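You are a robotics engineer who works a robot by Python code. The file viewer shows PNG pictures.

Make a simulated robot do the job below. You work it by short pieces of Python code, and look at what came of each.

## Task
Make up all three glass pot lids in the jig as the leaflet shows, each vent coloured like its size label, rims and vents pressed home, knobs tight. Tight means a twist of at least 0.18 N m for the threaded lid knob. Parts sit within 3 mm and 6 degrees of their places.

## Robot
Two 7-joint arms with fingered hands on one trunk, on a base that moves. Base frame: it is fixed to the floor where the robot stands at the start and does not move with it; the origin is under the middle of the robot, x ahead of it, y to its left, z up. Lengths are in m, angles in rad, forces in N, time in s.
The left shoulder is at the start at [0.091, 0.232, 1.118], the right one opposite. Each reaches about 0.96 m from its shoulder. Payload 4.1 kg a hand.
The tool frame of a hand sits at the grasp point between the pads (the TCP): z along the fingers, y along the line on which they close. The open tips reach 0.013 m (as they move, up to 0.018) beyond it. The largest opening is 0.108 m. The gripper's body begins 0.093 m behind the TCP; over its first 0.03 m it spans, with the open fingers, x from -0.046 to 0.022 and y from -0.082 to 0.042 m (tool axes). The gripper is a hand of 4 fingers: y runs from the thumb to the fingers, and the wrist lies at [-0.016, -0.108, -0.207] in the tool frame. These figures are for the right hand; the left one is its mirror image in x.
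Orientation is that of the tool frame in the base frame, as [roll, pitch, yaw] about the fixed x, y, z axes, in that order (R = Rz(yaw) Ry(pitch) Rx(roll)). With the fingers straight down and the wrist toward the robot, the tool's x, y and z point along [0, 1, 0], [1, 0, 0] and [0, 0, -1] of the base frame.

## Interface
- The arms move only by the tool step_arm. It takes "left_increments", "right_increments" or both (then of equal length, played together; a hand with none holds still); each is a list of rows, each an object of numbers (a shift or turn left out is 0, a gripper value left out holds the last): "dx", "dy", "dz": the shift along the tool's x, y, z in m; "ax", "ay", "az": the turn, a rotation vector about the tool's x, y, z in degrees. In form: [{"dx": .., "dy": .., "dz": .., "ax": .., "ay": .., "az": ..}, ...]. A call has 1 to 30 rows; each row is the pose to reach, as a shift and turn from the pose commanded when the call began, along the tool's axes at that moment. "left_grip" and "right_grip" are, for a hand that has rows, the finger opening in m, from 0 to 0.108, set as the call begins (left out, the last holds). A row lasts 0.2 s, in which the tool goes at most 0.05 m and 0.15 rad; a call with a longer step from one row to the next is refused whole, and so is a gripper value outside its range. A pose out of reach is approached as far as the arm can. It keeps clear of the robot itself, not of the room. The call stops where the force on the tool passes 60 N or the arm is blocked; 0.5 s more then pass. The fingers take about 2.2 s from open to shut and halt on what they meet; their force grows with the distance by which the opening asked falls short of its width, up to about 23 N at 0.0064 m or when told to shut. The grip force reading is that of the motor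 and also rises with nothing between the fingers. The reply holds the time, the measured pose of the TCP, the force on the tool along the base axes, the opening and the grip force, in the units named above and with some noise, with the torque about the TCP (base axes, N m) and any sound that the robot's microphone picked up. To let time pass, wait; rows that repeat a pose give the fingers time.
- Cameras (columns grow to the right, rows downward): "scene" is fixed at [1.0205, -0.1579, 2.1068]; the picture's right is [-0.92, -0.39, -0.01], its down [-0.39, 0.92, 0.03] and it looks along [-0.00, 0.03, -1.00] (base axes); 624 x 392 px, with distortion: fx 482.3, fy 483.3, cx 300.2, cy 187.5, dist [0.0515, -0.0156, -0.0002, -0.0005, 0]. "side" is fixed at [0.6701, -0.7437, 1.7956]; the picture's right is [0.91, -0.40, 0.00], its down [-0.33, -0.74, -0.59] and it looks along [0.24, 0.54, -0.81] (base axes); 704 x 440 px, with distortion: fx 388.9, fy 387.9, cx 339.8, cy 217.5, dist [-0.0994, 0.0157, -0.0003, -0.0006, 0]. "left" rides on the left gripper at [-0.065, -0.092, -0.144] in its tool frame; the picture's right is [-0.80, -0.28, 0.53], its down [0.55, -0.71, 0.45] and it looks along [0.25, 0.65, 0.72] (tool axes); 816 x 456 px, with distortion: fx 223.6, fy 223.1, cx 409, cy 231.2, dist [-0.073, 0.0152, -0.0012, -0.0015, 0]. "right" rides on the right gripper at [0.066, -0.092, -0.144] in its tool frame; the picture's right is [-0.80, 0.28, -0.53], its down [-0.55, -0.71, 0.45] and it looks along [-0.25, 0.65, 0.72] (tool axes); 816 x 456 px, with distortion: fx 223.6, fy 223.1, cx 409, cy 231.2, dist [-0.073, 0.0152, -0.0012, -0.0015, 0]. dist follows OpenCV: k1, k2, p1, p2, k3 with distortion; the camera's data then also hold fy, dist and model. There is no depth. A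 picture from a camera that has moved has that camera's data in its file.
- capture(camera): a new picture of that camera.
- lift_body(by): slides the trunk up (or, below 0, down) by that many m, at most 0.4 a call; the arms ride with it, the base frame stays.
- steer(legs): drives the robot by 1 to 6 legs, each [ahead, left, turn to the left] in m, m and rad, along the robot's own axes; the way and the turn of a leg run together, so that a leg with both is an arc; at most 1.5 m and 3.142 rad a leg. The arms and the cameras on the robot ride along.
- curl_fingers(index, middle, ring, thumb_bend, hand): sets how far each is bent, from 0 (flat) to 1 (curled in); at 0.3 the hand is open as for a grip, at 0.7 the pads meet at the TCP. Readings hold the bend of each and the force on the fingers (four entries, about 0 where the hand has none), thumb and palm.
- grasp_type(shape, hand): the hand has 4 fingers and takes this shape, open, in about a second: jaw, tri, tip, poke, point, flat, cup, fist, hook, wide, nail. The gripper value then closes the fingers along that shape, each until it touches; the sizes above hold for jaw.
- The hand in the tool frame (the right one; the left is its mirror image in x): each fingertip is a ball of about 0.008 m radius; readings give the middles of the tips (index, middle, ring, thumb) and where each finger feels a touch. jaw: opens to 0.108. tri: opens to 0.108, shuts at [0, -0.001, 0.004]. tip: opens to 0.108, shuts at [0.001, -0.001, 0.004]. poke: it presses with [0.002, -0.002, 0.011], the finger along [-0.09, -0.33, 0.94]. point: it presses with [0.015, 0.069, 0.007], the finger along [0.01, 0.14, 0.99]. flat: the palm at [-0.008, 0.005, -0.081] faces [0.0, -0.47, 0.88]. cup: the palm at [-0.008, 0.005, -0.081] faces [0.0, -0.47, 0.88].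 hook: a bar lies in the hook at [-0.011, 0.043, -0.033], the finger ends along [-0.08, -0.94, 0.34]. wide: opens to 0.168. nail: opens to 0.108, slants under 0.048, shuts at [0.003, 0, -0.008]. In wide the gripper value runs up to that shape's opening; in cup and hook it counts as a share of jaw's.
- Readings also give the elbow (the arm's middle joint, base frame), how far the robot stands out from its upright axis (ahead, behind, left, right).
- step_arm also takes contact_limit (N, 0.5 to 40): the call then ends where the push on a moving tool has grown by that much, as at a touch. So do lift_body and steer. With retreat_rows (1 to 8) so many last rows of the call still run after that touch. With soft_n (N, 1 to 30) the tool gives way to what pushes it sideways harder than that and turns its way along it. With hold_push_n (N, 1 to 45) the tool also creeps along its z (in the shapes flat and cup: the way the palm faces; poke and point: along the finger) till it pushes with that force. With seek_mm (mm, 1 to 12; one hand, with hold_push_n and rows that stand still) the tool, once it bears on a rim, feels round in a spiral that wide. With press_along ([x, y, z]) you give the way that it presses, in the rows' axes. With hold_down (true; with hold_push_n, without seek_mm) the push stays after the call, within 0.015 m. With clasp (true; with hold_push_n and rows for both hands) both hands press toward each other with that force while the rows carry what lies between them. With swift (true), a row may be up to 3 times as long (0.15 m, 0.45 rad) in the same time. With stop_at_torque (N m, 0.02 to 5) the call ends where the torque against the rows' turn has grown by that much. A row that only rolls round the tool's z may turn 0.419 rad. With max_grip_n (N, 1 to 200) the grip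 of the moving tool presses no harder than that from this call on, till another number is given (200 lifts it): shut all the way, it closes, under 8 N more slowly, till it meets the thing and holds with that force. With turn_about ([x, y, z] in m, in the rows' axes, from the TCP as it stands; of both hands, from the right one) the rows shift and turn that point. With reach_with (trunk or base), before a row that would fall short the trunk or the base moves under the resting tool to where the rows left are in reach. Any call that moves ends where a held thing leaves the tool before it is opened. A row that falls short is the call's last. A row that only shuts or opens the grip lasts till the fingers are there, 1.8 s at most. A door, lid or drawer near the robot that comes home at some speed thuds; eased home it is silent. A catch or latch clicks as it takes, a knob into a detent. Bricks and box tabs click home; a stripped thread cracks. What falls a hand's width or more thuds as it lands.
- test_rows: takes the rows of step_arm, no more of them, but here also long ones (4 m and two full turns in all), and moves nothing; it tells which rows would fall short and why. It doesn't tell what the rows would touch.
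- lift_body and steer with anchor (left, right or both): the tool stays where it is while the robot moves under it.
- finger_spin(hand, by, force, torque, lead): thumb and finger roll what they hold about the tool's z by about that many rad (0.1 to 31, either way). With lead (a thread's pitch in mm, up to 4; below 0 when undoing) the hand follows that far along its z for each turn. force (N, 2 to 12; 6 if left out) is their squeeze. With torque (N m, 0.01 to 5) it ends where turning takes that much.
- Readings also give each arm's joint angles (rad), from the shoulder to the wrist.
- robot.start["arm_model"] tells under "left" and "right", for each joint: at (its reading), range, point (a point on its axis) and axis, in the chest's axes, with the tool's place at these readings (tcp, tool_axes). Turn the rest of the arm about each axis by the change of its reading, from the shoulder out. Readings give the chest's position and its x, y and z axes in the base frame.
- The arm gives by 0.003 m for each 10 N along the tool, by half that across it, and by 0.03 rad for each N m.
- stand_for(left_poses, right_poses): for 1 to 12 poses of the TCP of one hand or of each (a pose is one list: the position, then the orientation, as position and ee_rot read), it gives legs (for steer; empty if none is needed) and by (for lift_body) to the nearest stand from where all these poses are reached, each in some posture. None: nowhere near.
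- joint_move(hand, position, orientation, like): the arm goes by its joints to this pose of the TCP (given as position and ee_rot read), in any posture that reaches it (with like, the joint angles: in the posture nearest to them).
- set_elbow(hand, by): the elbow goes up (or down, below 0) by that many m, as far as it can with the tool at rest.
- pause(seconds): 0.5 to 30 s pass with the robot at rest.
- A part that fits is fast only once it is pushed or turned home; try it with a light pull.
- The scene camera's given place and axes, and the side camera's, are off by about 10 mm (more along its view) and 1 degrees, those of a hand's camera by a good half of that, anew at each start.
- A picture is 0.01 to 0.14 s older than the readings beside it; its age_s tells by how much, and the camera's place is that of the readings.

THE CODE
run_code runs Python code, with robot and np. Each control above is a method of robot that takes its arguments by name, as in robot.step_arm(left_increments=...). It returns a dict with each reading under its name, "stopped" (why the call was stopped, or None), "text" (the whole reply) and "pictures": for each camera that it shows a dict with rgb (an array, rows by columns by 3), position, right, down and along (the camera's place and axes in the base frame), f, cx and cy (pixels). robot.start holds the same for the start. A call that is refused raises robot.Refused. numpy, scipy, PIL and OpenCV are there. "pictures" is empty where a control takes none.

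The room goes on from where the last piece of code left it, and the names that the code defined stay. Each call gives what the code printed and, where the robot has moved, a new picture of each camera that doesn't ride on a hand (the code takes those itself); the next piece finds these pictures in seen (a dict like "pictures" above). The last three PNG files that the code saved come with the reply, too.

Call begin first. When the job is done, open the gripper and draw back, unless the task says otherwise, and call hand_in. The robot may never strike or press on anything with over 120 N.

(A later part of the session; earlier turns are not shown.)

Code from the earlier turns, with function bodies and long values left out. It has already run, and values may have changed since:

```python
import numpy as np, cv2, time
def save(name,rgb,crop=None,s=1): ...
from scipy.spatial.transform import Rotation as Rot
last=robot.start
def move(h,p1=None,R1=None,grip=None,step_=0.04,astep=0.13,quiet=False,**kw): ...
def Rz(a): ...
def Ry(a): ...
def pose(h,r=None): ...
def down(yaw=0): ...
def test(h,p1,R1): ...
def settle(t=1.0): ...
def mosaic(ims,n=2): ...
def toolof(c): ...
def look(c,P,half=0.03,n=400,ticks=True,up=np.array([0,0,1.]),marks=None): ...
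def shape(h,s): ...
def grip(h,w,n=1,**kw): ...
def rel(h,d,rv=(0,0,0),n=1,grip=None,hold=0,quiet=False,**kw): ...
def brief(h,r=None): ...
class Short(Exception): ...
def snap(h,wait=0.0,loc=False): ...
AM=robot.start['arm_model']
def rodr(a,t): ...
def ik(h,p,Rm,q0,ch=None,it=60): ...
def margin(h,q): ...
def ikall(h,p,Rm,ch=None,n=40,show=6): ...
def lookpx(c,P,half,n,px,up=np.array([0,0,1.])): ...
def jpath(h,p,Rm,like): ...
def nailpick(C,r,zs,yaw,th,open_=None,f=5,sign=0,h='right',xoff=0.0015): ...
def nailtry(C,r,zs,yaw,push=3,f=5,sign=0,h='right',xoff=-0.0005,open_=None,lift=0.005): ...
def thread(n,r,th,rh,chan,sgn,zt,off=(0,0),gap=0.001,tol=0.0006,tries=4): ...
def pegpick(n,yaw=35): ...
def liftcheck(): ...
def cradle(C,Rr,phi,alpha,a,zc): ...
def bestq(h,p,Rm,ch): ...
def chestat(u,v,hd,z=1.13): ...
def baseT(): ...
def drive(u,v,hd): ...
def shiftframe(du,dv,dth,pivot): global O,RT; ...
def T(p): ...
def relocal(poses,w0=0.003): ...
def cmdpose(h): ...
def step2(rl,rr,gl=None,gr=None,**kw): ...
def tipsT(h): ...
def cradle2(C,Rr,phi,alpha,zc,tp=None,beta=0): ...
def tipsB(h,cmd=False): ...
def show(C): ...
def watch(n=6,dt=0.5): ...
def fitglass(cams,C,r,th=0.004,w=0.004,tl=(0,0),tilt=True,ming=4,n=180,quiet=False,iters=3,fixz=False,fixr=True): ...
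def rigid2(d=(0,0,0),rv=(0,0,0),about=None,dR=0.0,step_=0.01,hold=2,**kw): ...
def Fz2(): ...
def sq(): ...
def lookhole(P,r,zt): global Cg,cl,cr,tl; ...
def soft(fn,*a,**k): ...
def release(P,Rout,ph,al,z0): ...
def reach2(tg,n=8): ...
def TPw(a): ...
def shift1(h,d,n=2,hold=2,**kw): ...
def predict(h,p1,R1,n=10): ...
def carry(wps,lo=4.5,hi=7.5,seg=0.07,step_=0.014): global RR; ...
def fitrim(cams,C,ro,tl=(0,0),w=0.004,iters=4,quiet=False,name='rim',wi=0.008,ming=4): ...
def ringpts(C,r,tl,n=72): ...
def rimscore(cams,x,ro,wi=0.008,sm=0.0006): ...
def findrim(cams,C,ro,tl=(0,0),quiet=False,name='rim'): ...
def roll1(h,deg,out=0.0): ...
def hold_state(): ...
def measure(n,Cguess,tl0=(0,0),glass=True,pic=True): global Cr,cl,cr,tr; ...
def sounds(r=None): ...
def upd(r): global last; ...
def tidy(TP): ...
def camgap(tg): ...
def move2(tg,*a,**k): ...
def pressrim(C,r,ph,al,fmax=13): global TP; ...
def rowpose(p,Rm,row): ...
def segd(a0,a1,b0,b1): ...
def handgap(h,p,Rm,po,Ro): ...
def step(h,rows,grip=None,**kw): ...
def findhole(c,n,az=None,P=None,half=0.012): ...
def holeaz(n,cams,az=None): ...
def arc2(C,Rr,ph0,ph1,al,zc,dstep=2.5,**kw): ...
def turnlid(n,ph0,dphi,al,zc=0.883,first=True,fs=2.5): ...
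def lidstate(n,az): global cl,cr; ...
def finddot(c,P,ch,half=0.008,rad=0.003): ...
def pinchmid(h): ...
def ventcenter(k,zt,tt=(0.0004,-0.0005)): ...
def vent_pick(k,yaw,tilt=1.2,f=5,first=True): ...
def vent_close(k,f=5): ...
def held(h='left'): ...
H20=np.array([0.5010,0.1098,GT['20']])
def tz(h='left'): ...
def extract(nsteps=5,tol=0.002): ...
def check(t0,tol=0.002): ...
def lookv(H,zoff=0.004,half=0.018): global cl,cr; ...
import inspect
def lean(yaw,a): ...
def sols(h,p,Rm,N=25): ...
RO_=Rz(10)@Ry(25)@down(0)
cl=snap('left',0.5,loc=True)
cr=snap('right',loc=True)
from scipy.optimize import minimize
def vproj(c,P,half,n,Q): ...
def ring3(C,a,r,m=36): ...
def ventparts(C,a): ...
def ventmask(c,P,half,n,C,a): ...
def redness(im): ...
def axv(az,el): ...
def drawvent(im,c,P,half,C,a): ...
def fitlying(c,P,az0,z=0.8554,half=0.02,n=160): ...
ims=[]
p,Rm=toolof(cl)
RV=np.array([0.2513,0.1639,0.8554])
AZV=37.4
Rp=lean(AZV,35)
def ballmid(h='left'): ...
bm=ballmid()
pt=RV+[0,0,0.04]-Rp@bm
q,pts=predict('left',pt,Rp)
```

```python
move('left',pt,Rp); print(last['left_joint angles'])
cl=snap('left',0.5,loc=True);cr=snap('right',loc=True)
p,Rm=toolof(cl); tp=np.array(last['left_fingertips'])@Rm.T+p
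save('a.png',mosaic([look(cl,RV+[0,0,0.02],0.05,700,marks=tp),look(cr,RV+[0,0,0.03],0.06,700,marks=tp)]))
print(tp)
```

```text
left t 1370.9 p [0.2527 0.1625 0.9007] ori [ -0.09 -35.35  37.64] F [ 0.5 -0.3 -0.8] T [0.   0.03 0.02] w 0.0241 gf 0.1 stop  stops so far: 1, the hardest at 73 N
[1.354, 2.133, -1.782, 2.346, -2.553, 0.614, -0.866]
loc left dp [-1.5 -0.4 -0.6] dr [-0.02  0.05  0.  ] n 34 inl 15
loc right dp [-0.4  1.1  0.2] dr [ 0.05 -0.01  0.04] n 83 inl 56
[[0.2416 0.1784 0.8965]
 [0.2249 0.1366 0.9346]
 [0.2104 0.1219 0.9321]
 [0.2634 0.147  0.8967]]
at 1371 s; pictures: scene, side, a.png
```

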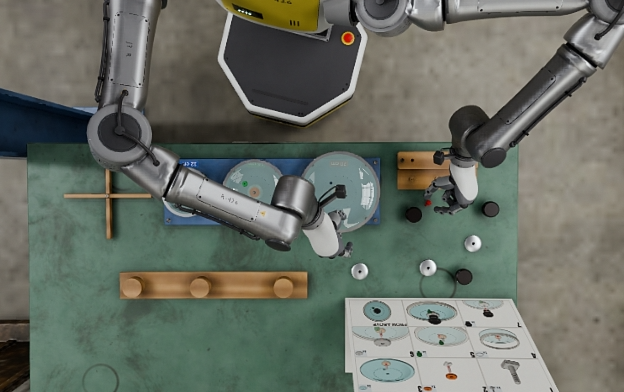

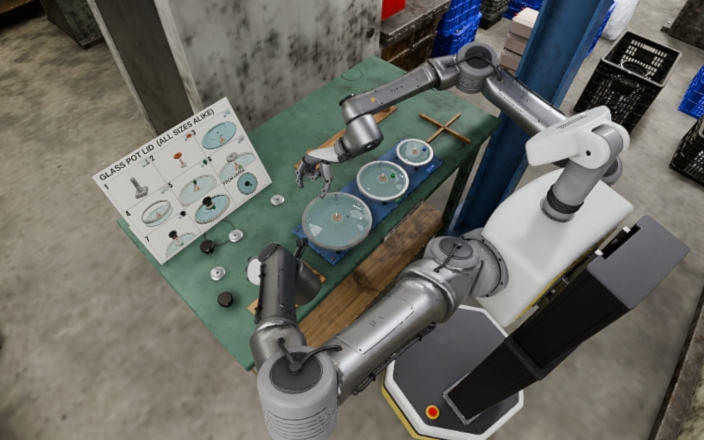

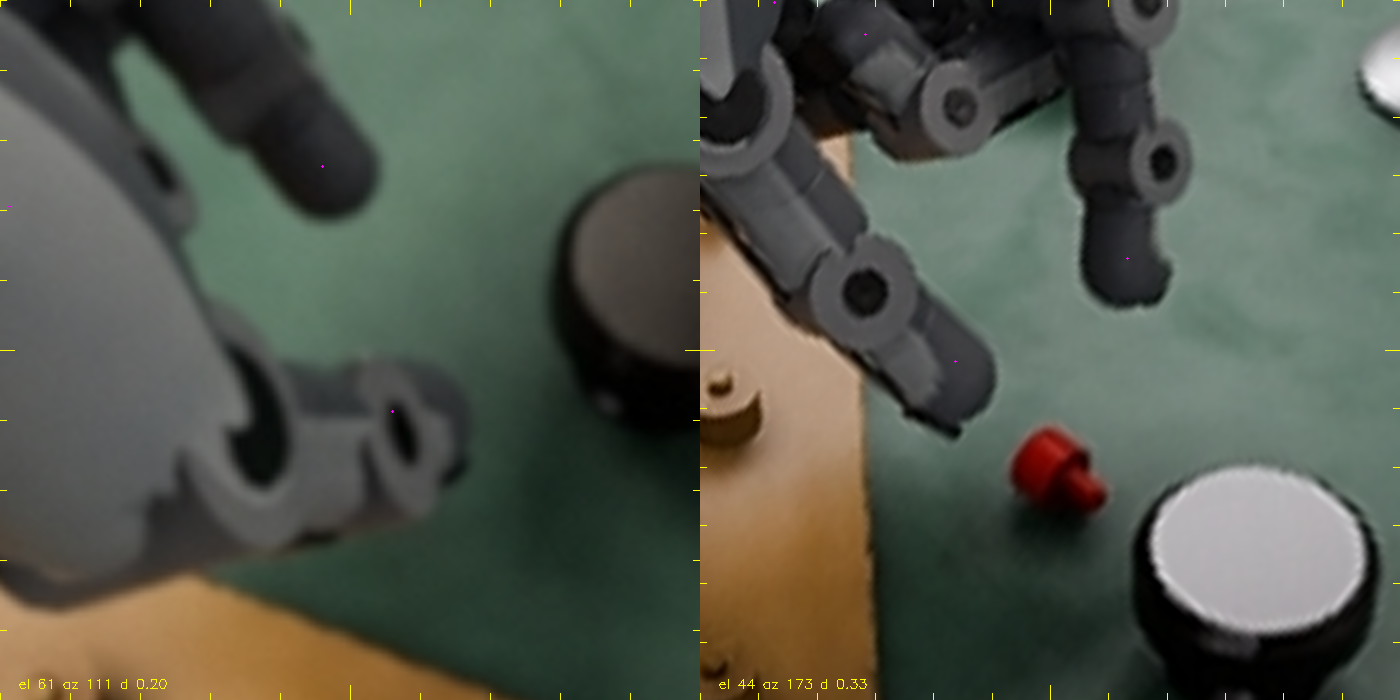

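```python
def avgtips(h='left',n=5):
    a=[]
    for i in range(n): settle(0.5); a.append(np.array(last[h+'_fingertips'])[[0,3]])
    return np.mean(a,0)
grip('left',0.012,2); t12=avgtips(n=3); print(t12,last['left_gripper_width'])
grip('left',0.022,2); t22=avgtips(n=3); print(t22,last['left_gripper_width'])
bm=t12.mean(0)
p,Rm=pose('left'); tgt=RV+[0,0,0.016]-Rm@bm
move('left',tgt,Rp,step_=0.01,contact_limit=2)
cl=snap('left',0.5,loc=True);cr=snap('right',loc=True)
p,Rm=toolof(cl); tp=t22@Rm.T+p; print('balls',tp,'mid at close',p+Rm@bm)
ims=[]
for c in (cl,cr):
    C,az,f=fitlying(c,RV,AZV); print(C,az,f); ims.append(drawvent(look(c,RV+[0,0,0.006],0.03,700,marks=tp),c,RV+[0,0,0.006],0.03,RV,axv(AZV,0)))
save('a.png',mosaic(ims))
```

```text
[[-0.0015  0.0137  0.0047]
 [-0.0003 -0.0144  0.0031]] 0.0103
[[ 0.0002  0.0189  0.0053]
 [ 0.0015 -0.0189  0.0032]] 0.0187
left t 1378.3 p [0.2478 0.1612 0.8743] ori [ -0.03 -35.24  37.52] F [-0.3  0.5 -0.2] T [-0.03 -0.01 -0.03] w 0.0187 gf 0.1 stop  stops so far: 1, the hardest at 73 N
localize: few edges 14
loc right dp [-0.4  1.2  0.1] dr [0.05 0.01 0.03] n 81 inl 54
balls [[0.239  0.1779 0.8693]
 [0.2602 0.1465 0.8703]] mid at close [0.2508 0.1627 0.8711]
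[0.253  0.1656 0.8554] 40.871381805019574 1105.7905610084151
[0.2513 0.1635 0.8554] 39.334080539745216 980.704756299076
at 1379 s; pictures: scene, side, a.png
```

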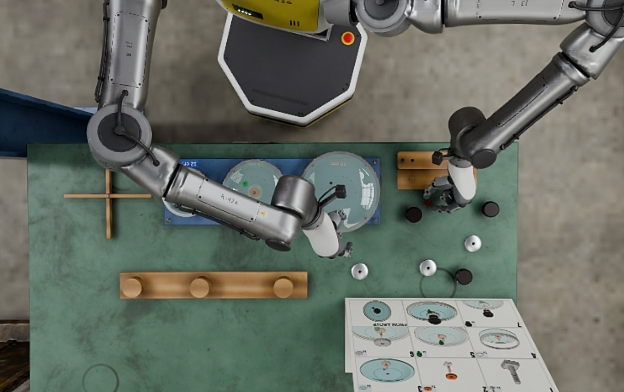

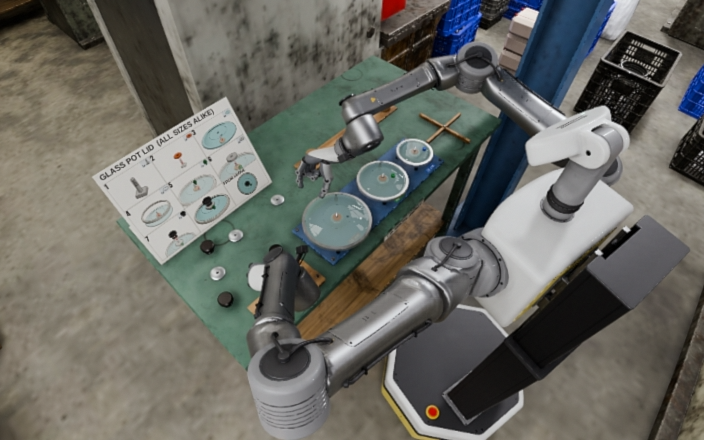

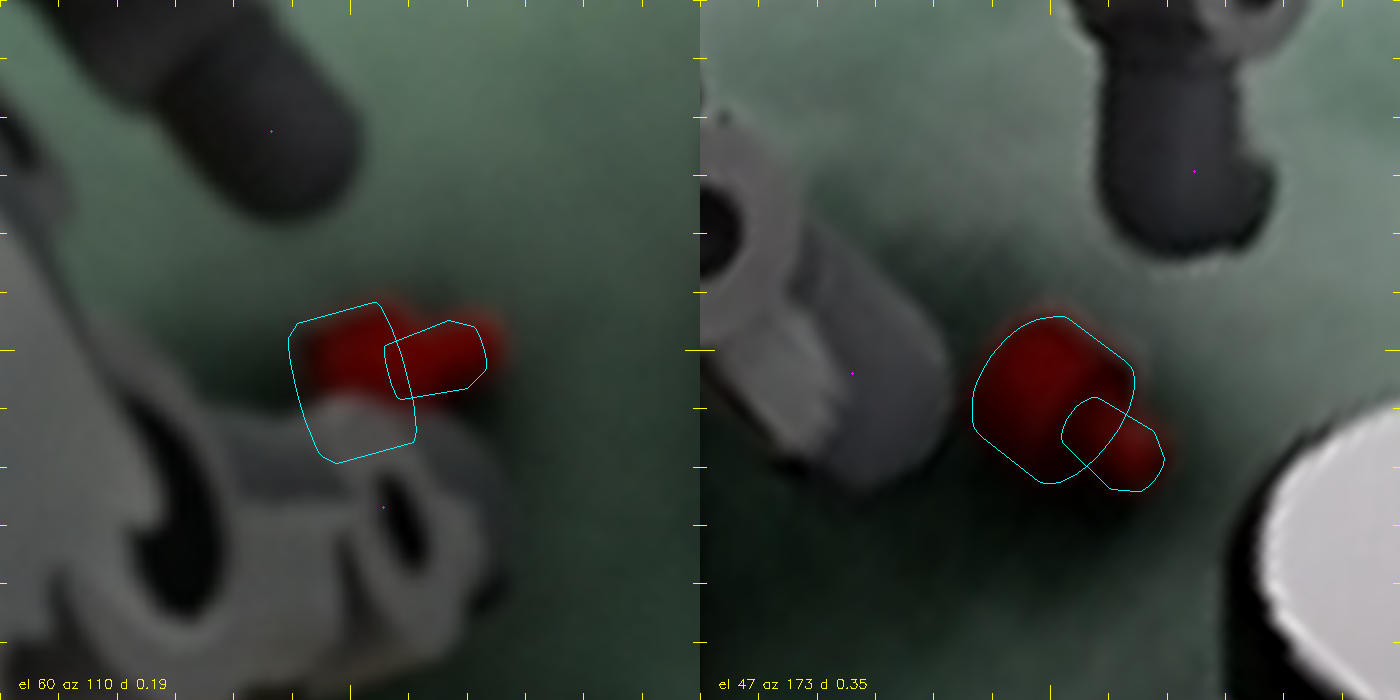

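```python
ea=axv(AZV,0); el_=axv(AZV+90,0)
rel('left',0.0018*ea+0.0008*el_+[0,0,-0.006],n=3,contact_limit=1.5)
r=rel('left',[0,0,-0.012],n=12,contact_limit=1.5)
held(); print(last['left_touch'] if 'left_touch' in last else None)
cl=snap('left',0.5,loc=True);cr=snap('right',loc=True)
p,Rm=toolof(cl); tt=np.array(last['left_fingertips'])[[0,3]]; tp=tt@Rm.T+p; print('balls',tp,'mid at close',p+Rm@bm)
ims=[]
for c in (cl,cr):
    ims.append(drawvent(look(c,RV+[0,0,0.002],0.025,700,marks=tp),c,RV+[0,0,0.002],0.025,RV,axv(AZV,0)))
save('a.png',mosaic(ims))
```

```text
left t 1379.8 p [0.2488 0.1633 0.8668] ori [ -0.15 -35.18  37.64] F [ 0.4  0.1 -0.1] T [0.   0.01 0.03] w 0.0187 gf 0.0 stop  stops so far: 1, the hardest at 73 N
left t 1381.4 p [0.2486 0.163  0.8638] ori [ -0.15 -35.18  37.69] F [-0.5 -0.4  1. ] T [-0.02 -0.04 -0.02] w 0.0187 gf 0.0 stop stopped in row 5 (left hand): the force on the tool changed by as much as was asked; the commanded pose now li stops so far: 1, the hardest at 73 N
0.0187 [0.1, 0.0, 0.1, 0.1, 1.0, 0.0] [None, None, None, [0.0073, -0.0212, 0.0122]]
[None, None, None, [0.0073, -0.0212, 0.0122]]
localize: few edges 19
loc right dp [-0.4  1.1  0.1] dr [0.04 0.01 0.04] n 86 inl 55
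balls [[0.238  0.1804 0.8593]
 [0.2593 0.1491 0.8603]] mid at close [0.2498 0.1652 0.8611]
at 1382 s; pictures: scene, side, a.png
```

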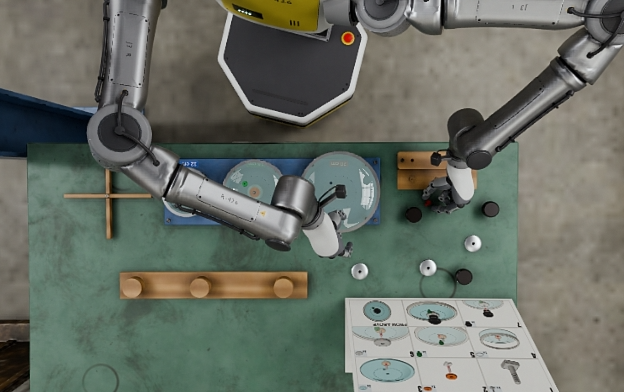

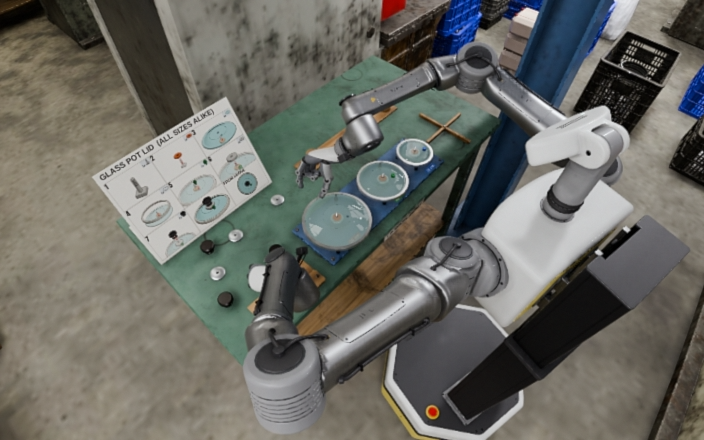

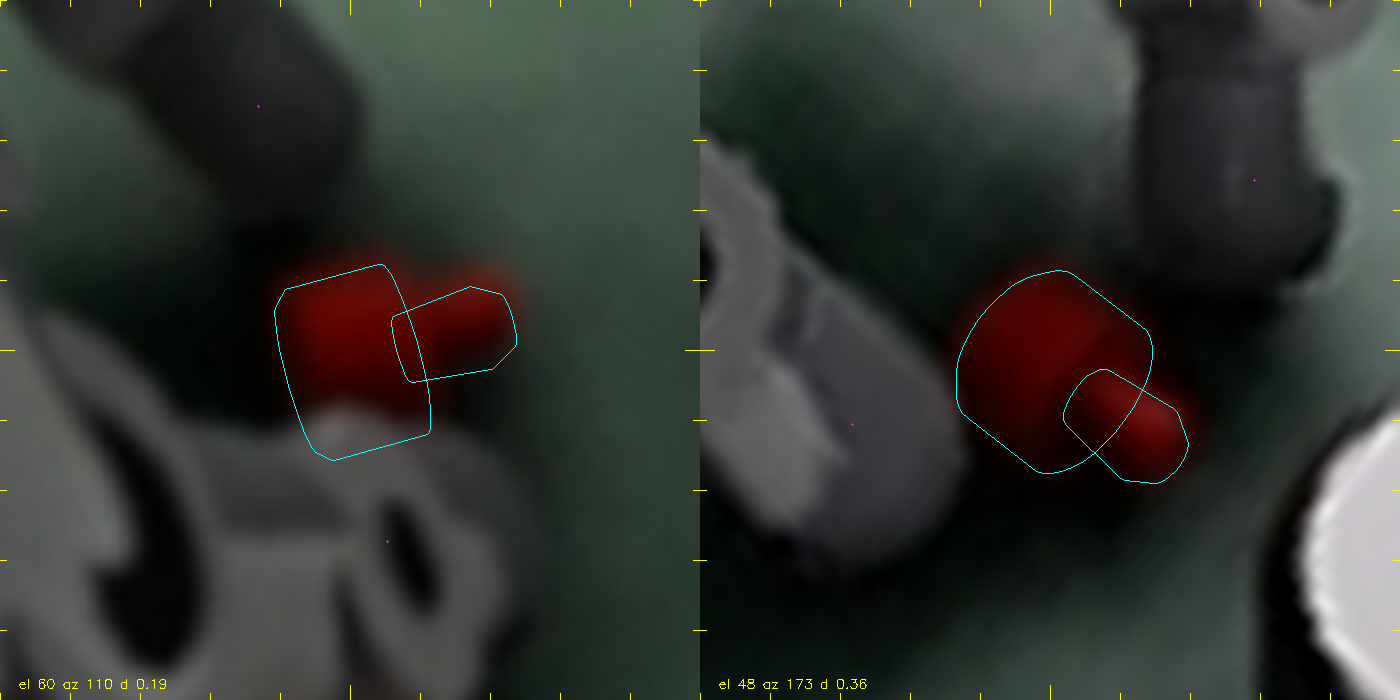

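```python
rel('left',[0,0,-0.0003],rv=-1.5*ea,n=2); held()
r=grip('left',0.0,12,max_grip_n=7); brief('left'); held(); print(last['left_fingertips'])
settle(1.0); held()
def lookr(P=RV+[0,0,0.003],half=0.025):
    global cl,cr
    cl=snap('left',0.0);cr=snap('right',loc=True)
    p,Rm=toolof(cl); tt=np.array(last['left_fingertips'])[[0,3]]; tp=tt@Rm.T+p
    return [look(c,P,half,600,marks=tp) for c in (cl,cr)]
ims=lookr()
try:
    rel('left',[0,0,0.004],n=3); held()
    for i in range(6):
        settle(1.5); held()
except Short as e: print(e)
ims+=lookr()
save('a.png',mosaic(ims,2) if 'cols' in inspect.signature(mosaic).parameters or len(inspect.signature(mosaic).parameters)>1 else mosaic(ims))
```

```text
left t 1382.6 p [0.2479 0.1626 0.8634] ori [ -1.52 -34.84  37.98] F [-0.2  0.3  0. ] T [ 0.01 -0.03  0.01] w 0.0199 gf 0.1 stop  stops so far: 1, the hardest at 73 N
0.0199 [0.4, 0.1, 0.0, 0.0, 0.6, 0.0] [[0.0067, 0.0181, 0.0115], None, None, [0.0066, -0.0219, 0.0135]]
left t 1385.2 p [0.2475 0.1625 0.8631] ori [ -1.58 -34.89  38.04] F [ 0.8 -0.4  0.5] T [-0.01  0.02  0.01] w 0.0055 gf 3.3 stop  stops so far: 1, the hardest at 73 N
0.0055 [2.8, 0.0, 0.0, 0.1, 2.8, 0.0] [[-0.0007, 0.0052, 0.006], None, None, [0.0013, -0.0075, 0.0049]]
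[[-0.0011, 0.0108, 0.0054], [0.009, -0.0042, -0.058], [0.0272, -0.0058, -0.0653], [-0.0005, -0.0133, 0.0034]]
0.0055 [2.8, 0.0, 0.0, 0.0, 2.8, 0.0] [[0.0001, 0.0052, 0.0059], None, None, [0.0007, -0.0072, 0.0058]]
loc right dp [-0.3  1.2  0.2] dr [0.05 0.02 0.02] n 85 inl 55
left t 1387.1 p [0.2474 0.1645 0.8687] ori [ -1.58 -34.89  38.15] F [-0.3  0.2  0.5] T [ 0.01 -0.01  0.  ] w 0.0055 gf 3.2 stop  stops so far: 1, the hardest at 73 N
0.0055 [2.8, 0.1, 0.0, 0.1, 2.6, 0.0] [[-0.0004, 0.0041, 0.0063], None, None, [0.0006, -0.0071, 0.0053]]
0.0055 [2.7, 0.0, 0.0, 0.1, 2.5, 0.0] [[0.0001, 0.0051, 0.006], None, None, [0.0008, -0.0067, 0.0052]]
0.0055 [2.8, 0.0, 0.1, 0.0, 2.6, 0.0] [[0.0001, 0.0049, 0.0056], None, None, [0.0012, -0.0061, 0.0055]]
0.0055 [2.7, 0.0, 0.0, 0.1, 2.6, 0.1] [[0.0005, 0.0058, 0.0061], None, None, [0.0019, -0.0067, 0.0049]]
0.0055 [2.9, 0.1, 0.0, 0.0, 2.6, 0.1] [[-0.0004, 0.0047, 0.0063], None, None, [0.0009, -0.0078, 0.0046]]
0.0055 [2.8, 0.0, 0.1, 0.0, 2.6, 0.0] [[-0.0001, 0.0047, 0.0064], None, None, [0.0003, -0.0071, 0.0054]]
0.0055 [2.8, 0.0, 0.0, 0.0, 2.6, 0.0] [[0.0007, 0.0046, 0.006], None, None, [0.0013, -0.0069, 0.005]]
loc right dp [-0.4  1.1  0.2] dr [0.04 0.   0.05] n 84 inl 51
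at 1396 s; pictures: scene, side, a.png
```

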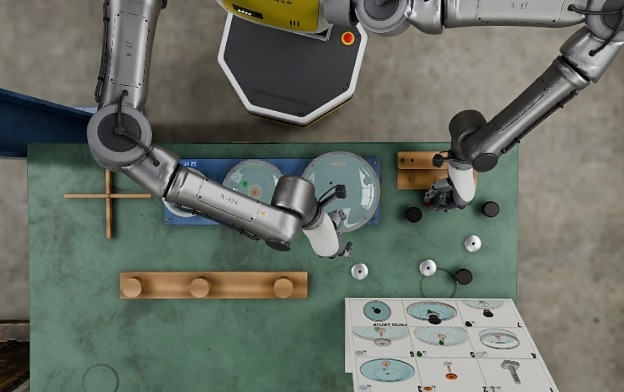

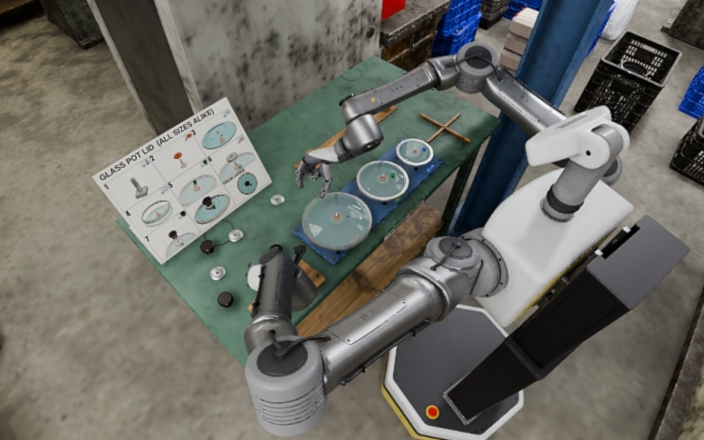

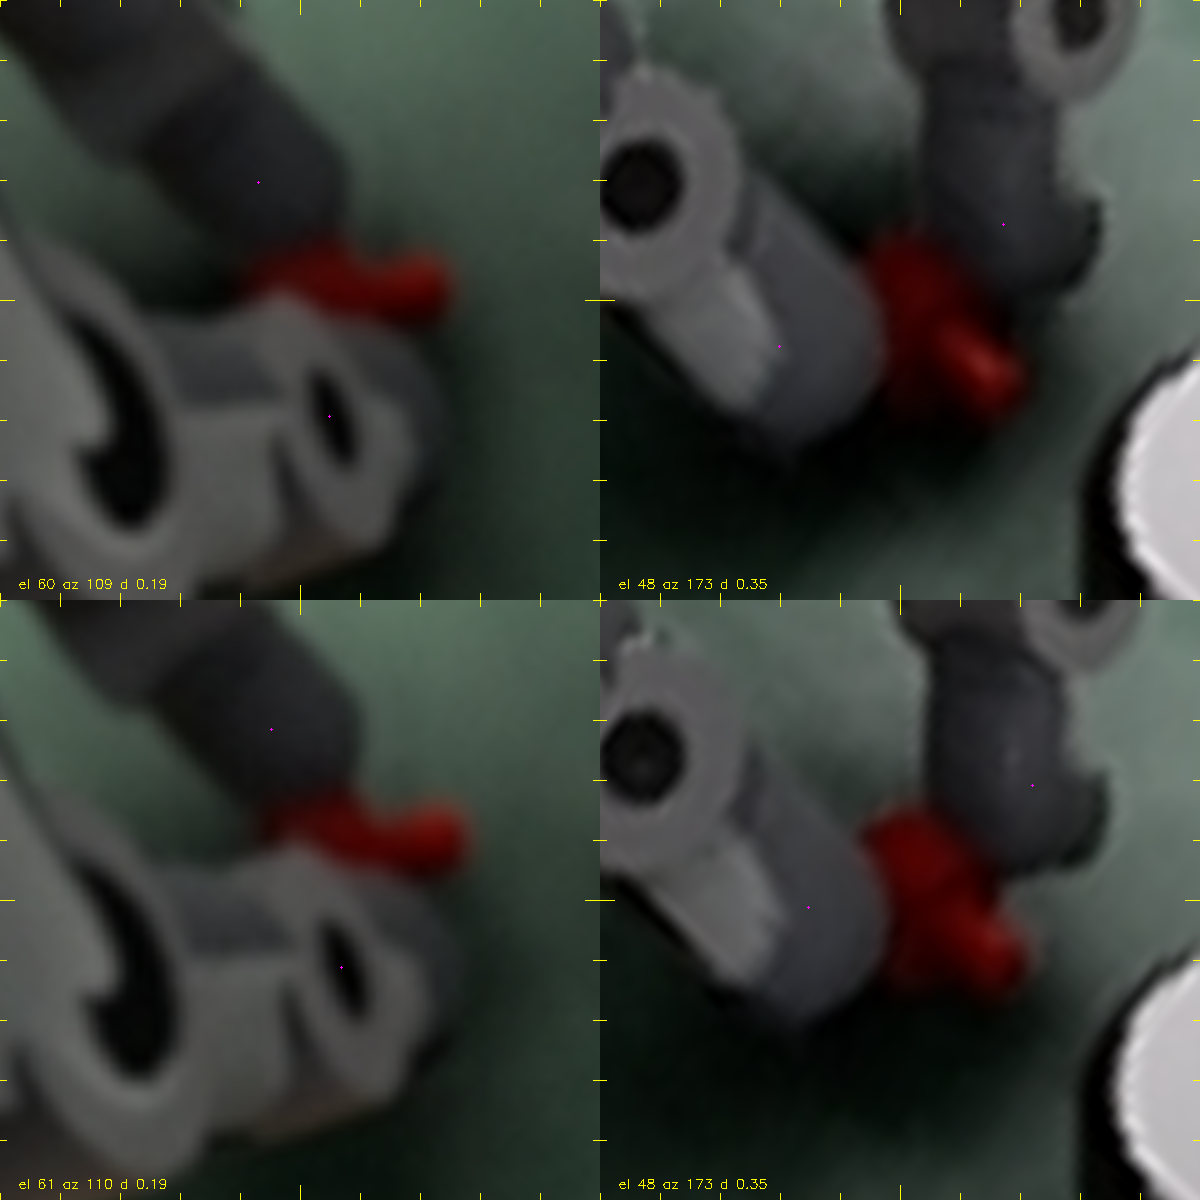

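```python
Rpick=pose('left')[1].copy()
a_t=Rpick.T@ea; print('axis in tool',a_t)
def avgtouch(n=6):
    a=[]
    for i in range(n):
        settle(0.5); t=last['left_touch']; a.append([t[0],t[3]])
    return np.mean(a,0)
def handview(c,Pt,half=0.02,n=500):
    """view of a tool-frame point with tool-fixed up"""
    p,Rm=toolof(c); return look(c,p+Rm@Pt,half,n,up=Rm@np.array([0,0,-1.]),ticks=False)
Ct=np.array([0.0014,-0.001,0.0069])
c0=snap('left'); i0=handview(c0,Ct); T0=avgtouch(); print(T0)
settle(15)
c1=snap('left'); i1=handview(c1,Ct); T1=avgtouch(); print(T1); held()
def redcen(im):
    r=np.clip(redness(im)-0.4,0,1); yy,xx=np.mgrid[:r.shape[0],:r.shape[1]]; return np.array([(r*xx).sum(),(r*yy).sum()])/r.sum()/12.5,r.sum()
print(redcen(i0),redcen(i1))
save('a.png',mosaic([i0,i1]))
```

```text
axis in tool [-0.8202  0.0047  0.5721]
[[ 0.0003  0.0049  0.0061]
 [ 0.0007 -0.0072  0.0051]]
[[ 0.0001  0.0052  0.006 ]
 [ 0.0009 -0.0068  0.0047]]
0.0055 [2.8, 0.0, 0.0, 0.1, 2.6, 0.1] [[0.0001, 0.0046, 0.0051], None, None, [0.0011, -0.0073, 0.0044]]
(array([24.627 , 23.9661]), np.float64(9339.286742353626)) (array([24.606 , 23.9834]), np.float64(9294.211150868985))
at 1417 s; pictures: scene, side, a.png
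```

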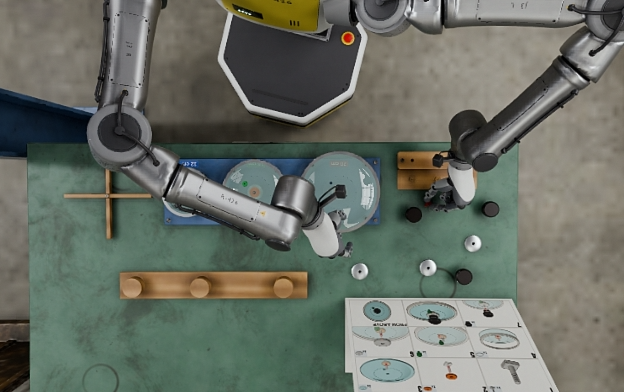

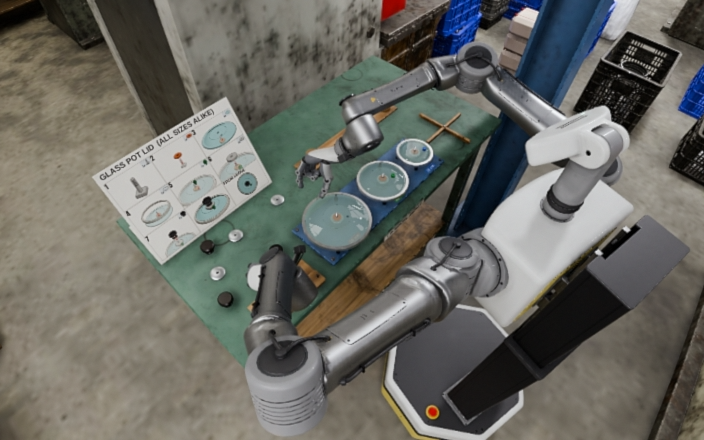

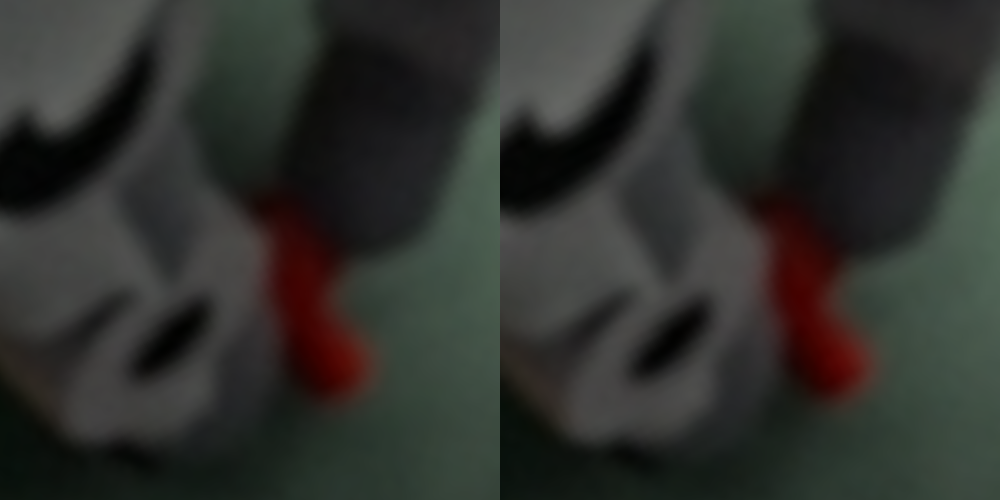

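```python
t0=T1[:,2]
def chk(tol=0.0025):
    t=last['left_touch']
    if t is None or t[0] is None or t[3] is None or np.abs(np.array([t[0],t[3]])-T1).max()>tol: held(); raise Short('contacts moved')
rel('left',[0,0,0.03],n=4); chk()
views=[]
cl=snap('left',0.5,loc=True);cr=snap('right',loc=True); views.append((cl,cr))
move('left',np.array([0.27,0.20,0.915]),down(25),step_=0.02,astep=0.08); chk(); print(last['left_joint angles'])
cl=snap('left',0.5,loc=True);cr=snap('right',loc=True); views.append((cl,cr))
def showheld(views,Ct,a_t,half=0.022,n=600):
    ims=[]
    for cl_,cr_ in views:
        p,Rm=toolof(cl_); P=p+Rm@(Ct+0.004*a_t)
        for c in (cl_,cr_): ims.append(drawvent(look(c,P,half,n),c,P,half,p+Rm@Ct,Rm@a_t))
    return mosaic(ims,2)
Ct=np.array([0.0014,-0.001,0.0069])+0.0014*a_t
save('a.png',showheld(views,Ct,a_t))
```

```text
left t 1418.5 p [0.246  0.1635 0.8983] ori [ -1.47 -34.78  38.04] F [-0.4 -0.6  0.1] T [-0.01 -0.02  0.01] w 0.0055 gf 3.1 stop  stops so far: 1, the hardest at 73 N
loc left dp [-1.   0.3  0. ] dr [0.01 0.03 0.  ] n 29 inl 14
loc right dp [-0.3  1.1  0.2] dr [0.05 0.01 0.05] n 83 inl 57
left t 1421.2 p [0.2732 0.2004 0.9149] ori [-0.21 -0.17 25.2 ] F [0.1 0.5 0.3] T [0.03 0.02 0.  ] w 0.007 gf 3.2 stop  stops so far: 1, the hardest at 73 N
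[1.36, 1.833, -1.487, 2.159, -2.073, 1.176, -1.632]
loc left dp [-0.   0.8  0.1] dr [ 0.02 -0.    0.02] n 23 inl 15
loc right dp [-0.   0.6  0.8] dr [0.02 0.   0.07] n 82 inl 53
at 1422 s; pictures: scene, side, a.png
```

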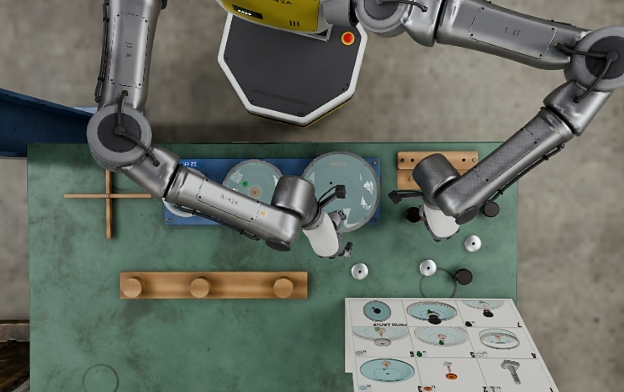

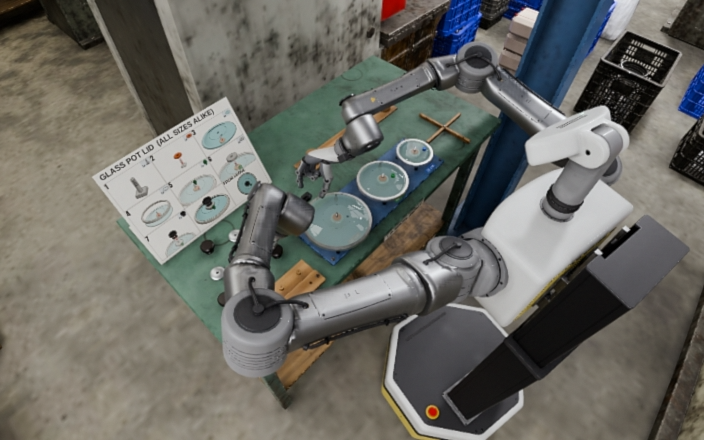

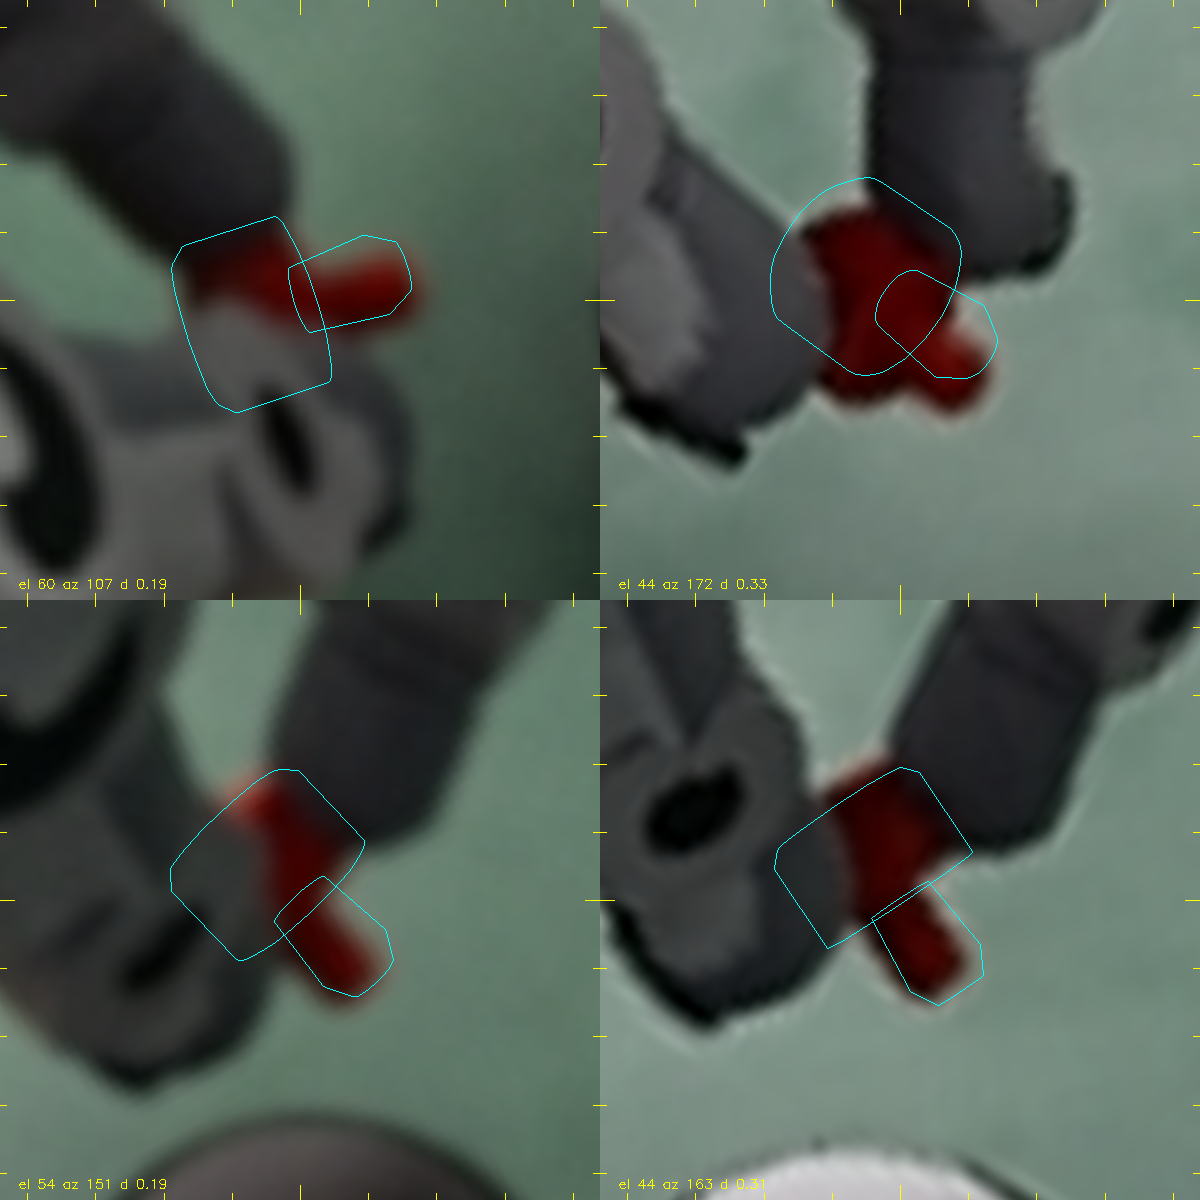

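```python
St=np.array([-0.0087,-0.0016,0.0155]); a_t=np.array([-0.795,-0.03,0.605]); a_t/=np.linalg.norm(a_t); Ct=St-0.012*a_t
def Rput(psi):
    R0=lean(psi,-53); a=R0@a_t; ax=np.cross(a,[0,0,-1.]); return Rot.from_rotvec(ax).as_matrix()@R0
Rob=Rz(50)@Ry(25)@down(0)
print(predict('right',np.array([0.72,0.31,0.97]),Rob)[0])
move('right',np.array([0.72,0.31,0.97]),Rob); print(last['right_joint angles'])
def chain(h,wps):
    p0,R0=pose(h); q=np.array(last[h+'_joint angles']); rg=np.array(AM[h]['range'])
    for p1,R1 in wps:
        rv=Rot.from_matrix(R1@R0.T).as_rotvec(); mg=9
        for i in range(1,11):
            q,pts=ik(h,p0+(np.array(p1)-p0)*i/10,Rot.from_rotvec(rv*i/10).as_matrix()@R0,q)
            if q is None: print('fail',p1,i); return
            mg=min(mg,np.min(np.minimum(q-rg[:,0],rg[:,1]-q)))
        print(np.round(p1,3),q.round(2),'margin %.2f'%mg,'elbow',pts[3].round(2),'wrist',pts[5].round(2)); p0,R0=np.array(p1),R1
for psi in (0,-15):
    print(psi); chain('left',[([0.40,0.25,0.93],down(5)),([0.44,0.26,0.94],Rput(psi)),([0.50,0.11,0.945],Rput(psi)),([0.50,0.11,0.915],Rput(psi))])
held(); print(H20)
```

```text
None
right t 1423.8 p [0.6224 0.273  0.9668] ori [ 0.21 24.81 34.54] F [0.2 0.  0.4] T [0.01 0.01 0.03] w 0.0521 gf 0.1 stop  right hand out of reach, approached as far as the arm can: row 5 (row 5: joint 7 at its end (1 is at the shoulder); short by 0.027 m and 0.07 rad) stops so far: 1, the hardest at 73 N
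[1.318, 0.396, -0.908, 1.147, -1.555, 1.093, -3.0]
Traceback (most recent call last):
  File "code217", line 6, in <module>
    move('right',np.array([0.72,0.31,0.97]),Rob); print(last['right_joint angles'])
    ~~~~^^^^^^^^^^^^^^^^^^^^^^^^^^^^^^^^^^^^^^^^
  File "code4", line 33, in move
    r=step(h,rows,grip,**kw)
  File "code167", line 20, in step
    return _step(h,rows,grip,**kw)
  File "code47", line 8, in step
    brief(h); print(r[h+'_joint angles']); raise Short('fell short')
                                           ^^^^^^^^^^^^^^^^^^^^^^^^^
Short: fell short
at 1424 s; pictures: scene, side
```

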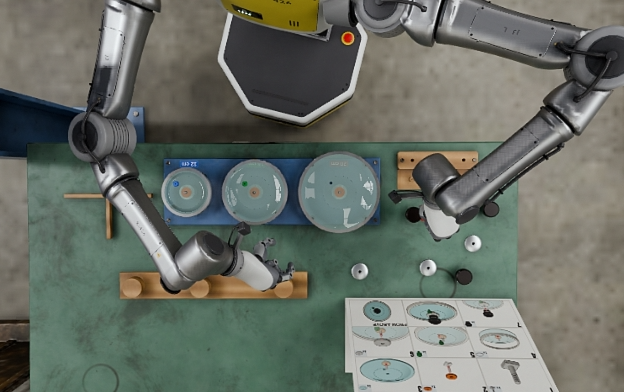

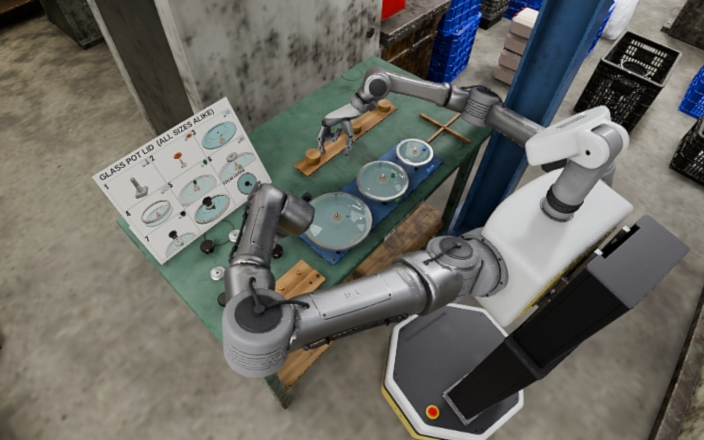

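```python
def chain(h,wps):
    p0,R0=pose(h); q=np.array(last[h+'_joint angles']); rg=np.array(AM[h]['range']); ok=True
    for p1,R1 in wps:
        rv=Rot.from_matrix(R1@R0.T).as_rotvec(); mg=9
        for i in range(1,11):
            q,pts=ik(h,p0+(np.array(p1)-p0)*i/10,Rot.from_rotvec(rv*i/10).as_matrix()@R0,q)
            if q is None: print('fail',p1,i); return False
            mg=min(mg,np.min(np.minimum(q-rg[:,0],rg[:,1]-q)))
        print(np.round(p1,3),q.round(2),'margin %.2f'%mg,'elbow',pts[3].round(2),'wrist',pts[5].round(2)); p0,R0=np.array(p1),R1
    return True
Rob=Rz(10)@Ry(28)@down(0)
if chain('right',[([0.64,0.30,0.97],Rob),([0.70,0.34,0.97],Rob)]):
    move('right',np.array([0.64,0.30,0.97]),Rob,quiet=True); move('right',np.array([0.70,0.34,0.97]),Rob); print(last['right_joint angles'])
for psi in (0,-15):
    print(psi); chain('left',[([0.40,0.25,0.93],down(5)),([0.44,0.26,0.94],Rput(psi)),([0.50,0.11,0.945],Rput(psi)),([0.50,0.11,0.915],Rput(psi))])
held(); print(H20)
```

```text
[0.64 0.3  0.97] [ 1.34  0.48 -0.96  1.27 -1.81  0.98 -2.43] margin 0.04 elbow [ 1.01 -0.01  1.09] wrist [0.77 0.21 1.15]
[0.7  0.34 0.97] [ 1.31  0.49 -0.91  1.1  -1.69  0.98 -2.67] margin 0.33 elbow [ 1.02 -0.01  1.08] wrist [0.83 0.25 1.15]
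right t 1425.9 p [0.6996 0.3418 0.9692] ori [-0.21 27.96 10.25] F [-0.2  0.1 -0.1] T [ 0.   -0.02  0.01] w 0.0521 gf 0.0 stop  stops so far: 1, the hardest at 73 N
[1.314, 0.489, -0.899, 1.1, -1.703, 0.998, -2.672]
0
[0.4  0.25 0.93] [ 1.44  1.55 -1.44  2.05 -2.03  1.15 -1.82] margin 0.37 elbow [ 0.11 -0.    1.23] wrist [0.39 0.14 1.14]
[0.44 0.26 0.94] [ 1.65  0.95 -1.68  1.87 -2.25  1.94 -2.01] margin 0.06 elbow [0.3  0.13 1.23] wrist [0.59 0.15 1.07]
[0.5   0.11  0.945] [ 1.9   0.65 -1.89  2.12 -1.81  1.98 -1.45] margin 0.03 elbow [0.43 0.12 1.29] wrist [ 0.65 -0.    1.08]
[0.5   0.11  0.915] [ 1.84  0.62 -1.92  2.09 -1.85  1.97 -1.41] margin 0.03 elbow [0.44 0.13 1.26] wrist [ 0.65 -0.    1.05]
-15
[0.4  0.25 0.93] [ 1.44  1.55 -1.44  2.05 -2.03  1.15 -1.82] margin 0.37 elbow [ 0.11 -0.    1.23] wrist [0.39 0.14 1.14]
[0.44 0.26 0.94] [ 1.64  1.04 -1.67  2.06 -2.38  1.82 -2.12] margin 0.18 elbow [0.27 0.11 1.23] wrist [0.56 0.11 1.07]
[0.5   0.11  0.945] [ 1.88  0.68 -1.85  2.28 -1.99  1.98 -1.53] margin 0.03 elbow [0.42 0.12 1.29] wrist [ 0.62 -0.04  1.08]
[0.5   0.11  0.915] [ 1.83  0.64 -1.89  2.26 -2.04  1.98 -1.49] margin 0.03 elbow [0.43 0.13 1.26] wrist [ 0.62 -0.04  1.05]
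0.007 [3.0, 0.0, 0.0, 0.1, 3.0, 0.1] [[-0.0006, 0.0054, 0.0059], None, None, [0.0009, -0.007, 0.005]]
[0.501  0.1098 0.9025]
at 1426 s; pictures: scene, side
```

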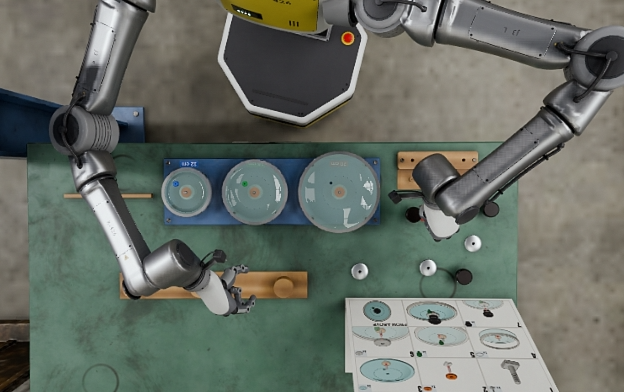

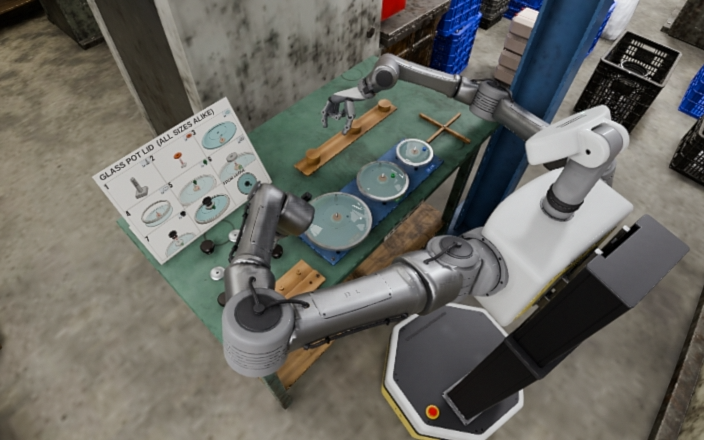

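```python
PSI=-5
move('left',np.array([0.40,0.25,0.93]),down(0),step_=0.02,astep=0.08); chk()
move('left',np.array([0.42,0.25,0.935]),lean(PSI,-28),step_=0.02,astep=0.07); chk(); print(last['left_joint angles'],T(np.array(last['left_elbow'])))
print(test('left',np.array([0.44,0.24,0.94]),Rput(PSI)))
upd(robot.set_elbow(hand='left',by=0.06)); chk(); print(last['left_joint angles'],T(np.array(last['left_elbow'])))
print(test('left',np.array([0.44,0.24,0.94]),Rput(PSI)))
print(test('left',np.array([0.50,0.11,0.92]),Rput(PSI)))
held()
```

```text
left t 1427.7 p [0.4003 0.2483 0.9288] ori [0.15 0.23 0.05] F [ 0.4  0.7 -0.4] T [-0.01  0.    0.01] w 0.007 gf 3.6 stop  stops so far: 1, the hardest at 73 N
left t 1429.8 p [0.4182 0.2523 0.9377] ori [ 0.03 28.02 -5.11] F [0.1 0.4 0.6] T [-0.01  0.04 -0.01] w 0.0073 gf 3.2 stop  stops so far: 1, the hardest at 73 N
[1.581, 1.3, -1.531, 2.061, -2.166, 1.557, -1.997] [0.1842 0.0629 1.2423]
every row is in reach
left fingertips at the last pose, as now bent (base frame): [[0.852, -0.046, 0.935], [0.898, -0.048, 0.98], [0.895, -0.051, 1.0], [0.861, -0.068, 0.937]]
[1.895, 1.246, -1.944, 2.046, -2.089, 1.372, -1.871] [0.2171 0.0588 1.3026]
every row is in reach
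left fingertips at the last pose, as now bent (base frame): [[0.853, -0.047, 0.936], [0.901, -0.046, 0.983], [0.897, -0.05, 1.002], [0.86, -0.068, 0.937]]
every row is in reach
left fingertips at the last pose, as now bent (base frame): [[0.96, -0.142, 0.916], [1.008, -0.142, 0.963], [1.004, -0.146, 0.982], [0.967, -0.163, 0.917]]
0.0062 [4.0, 0.0, 0.1, 0.0, 4.8, 0.0] [[0.0007, 0.0045, 0.007], None, None, [0.0013, -0.0064, 0.0045]]
at 1431 s; pictures: scene, side
```

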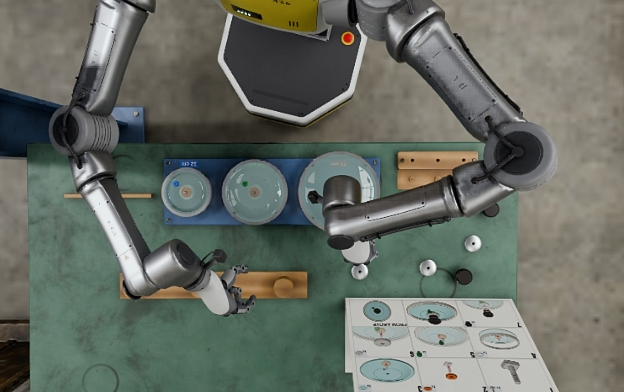

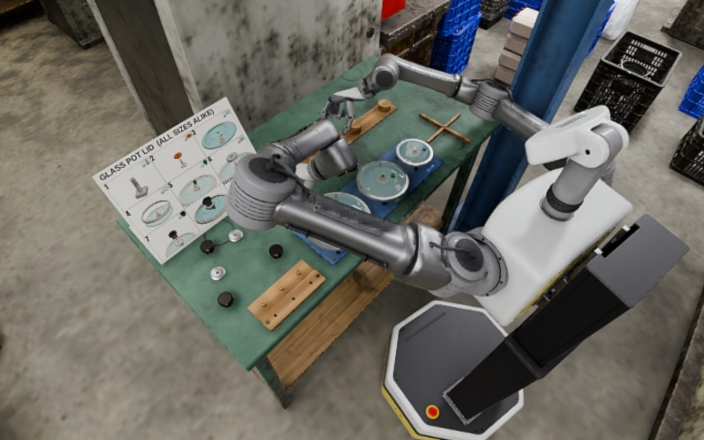

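```python
move('left',np.array([0.44,0.24,0.94]),Rput(PSI),step_=0.02,astep=0.06); chk(); print(last['left_joint angles'],T(np.array(last['left_elbow']))); held()
cl=snap('left',0.5,loc=True);cr=snap('right',loc=True)
i2=handview(cl,np.array([0.0014,-0.001,0.0069])); print(redcen(i1),redcen(i2)); held()
save('a.png',showheld([(cl,cr)],Ct,a_t,n=700)); save('b.png',cl['rgb'])
```

```text
left t 1431.8 p [0.4178 0.2522 0.9374] ori [ 0.15 27.96 -5.05] F [-0.4 -0.   0.9] T [0.03 0.03 0.03] w 0.0 gf 6.5 stop stopped in row 2 (left hand): the held thing left the tool; the commanded pose is now the measured one stops so far: 1, the hardest at 73 N
Traceback (most recent call last):
  File "code220", line 1, in <module>
    move('left',np.array([0.44,0.24,0.94]),Rput(PSI),step_=0.02,astep=0.06); chk(); print(last['left_joint angles'],T(np.array(last['left_elbow']))); held()
    ~~~~^^^^^^^^^^^^^^^^^^^^^^^^^^^^^^^^^^^^^^^^^^^^^^^^^^^^^^^^^^^^^^^^^^^
  File "code4", line 33, in move
    r=step(h,rows,grip,**kw)
  File "code167", line 20, in step
    return _step(h,rows,grip,**kw)
  File "code47", line 10, in step
    brief(h); raise Short(r['stopped'])
              ^^^^^^^^^^^^^^^^^^^^^^^^^
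Short: stopped in row 2 (left hand): the held thing left the tool; the commanded pose is now the measured one
at 1432 s; pictures: scene, side
```

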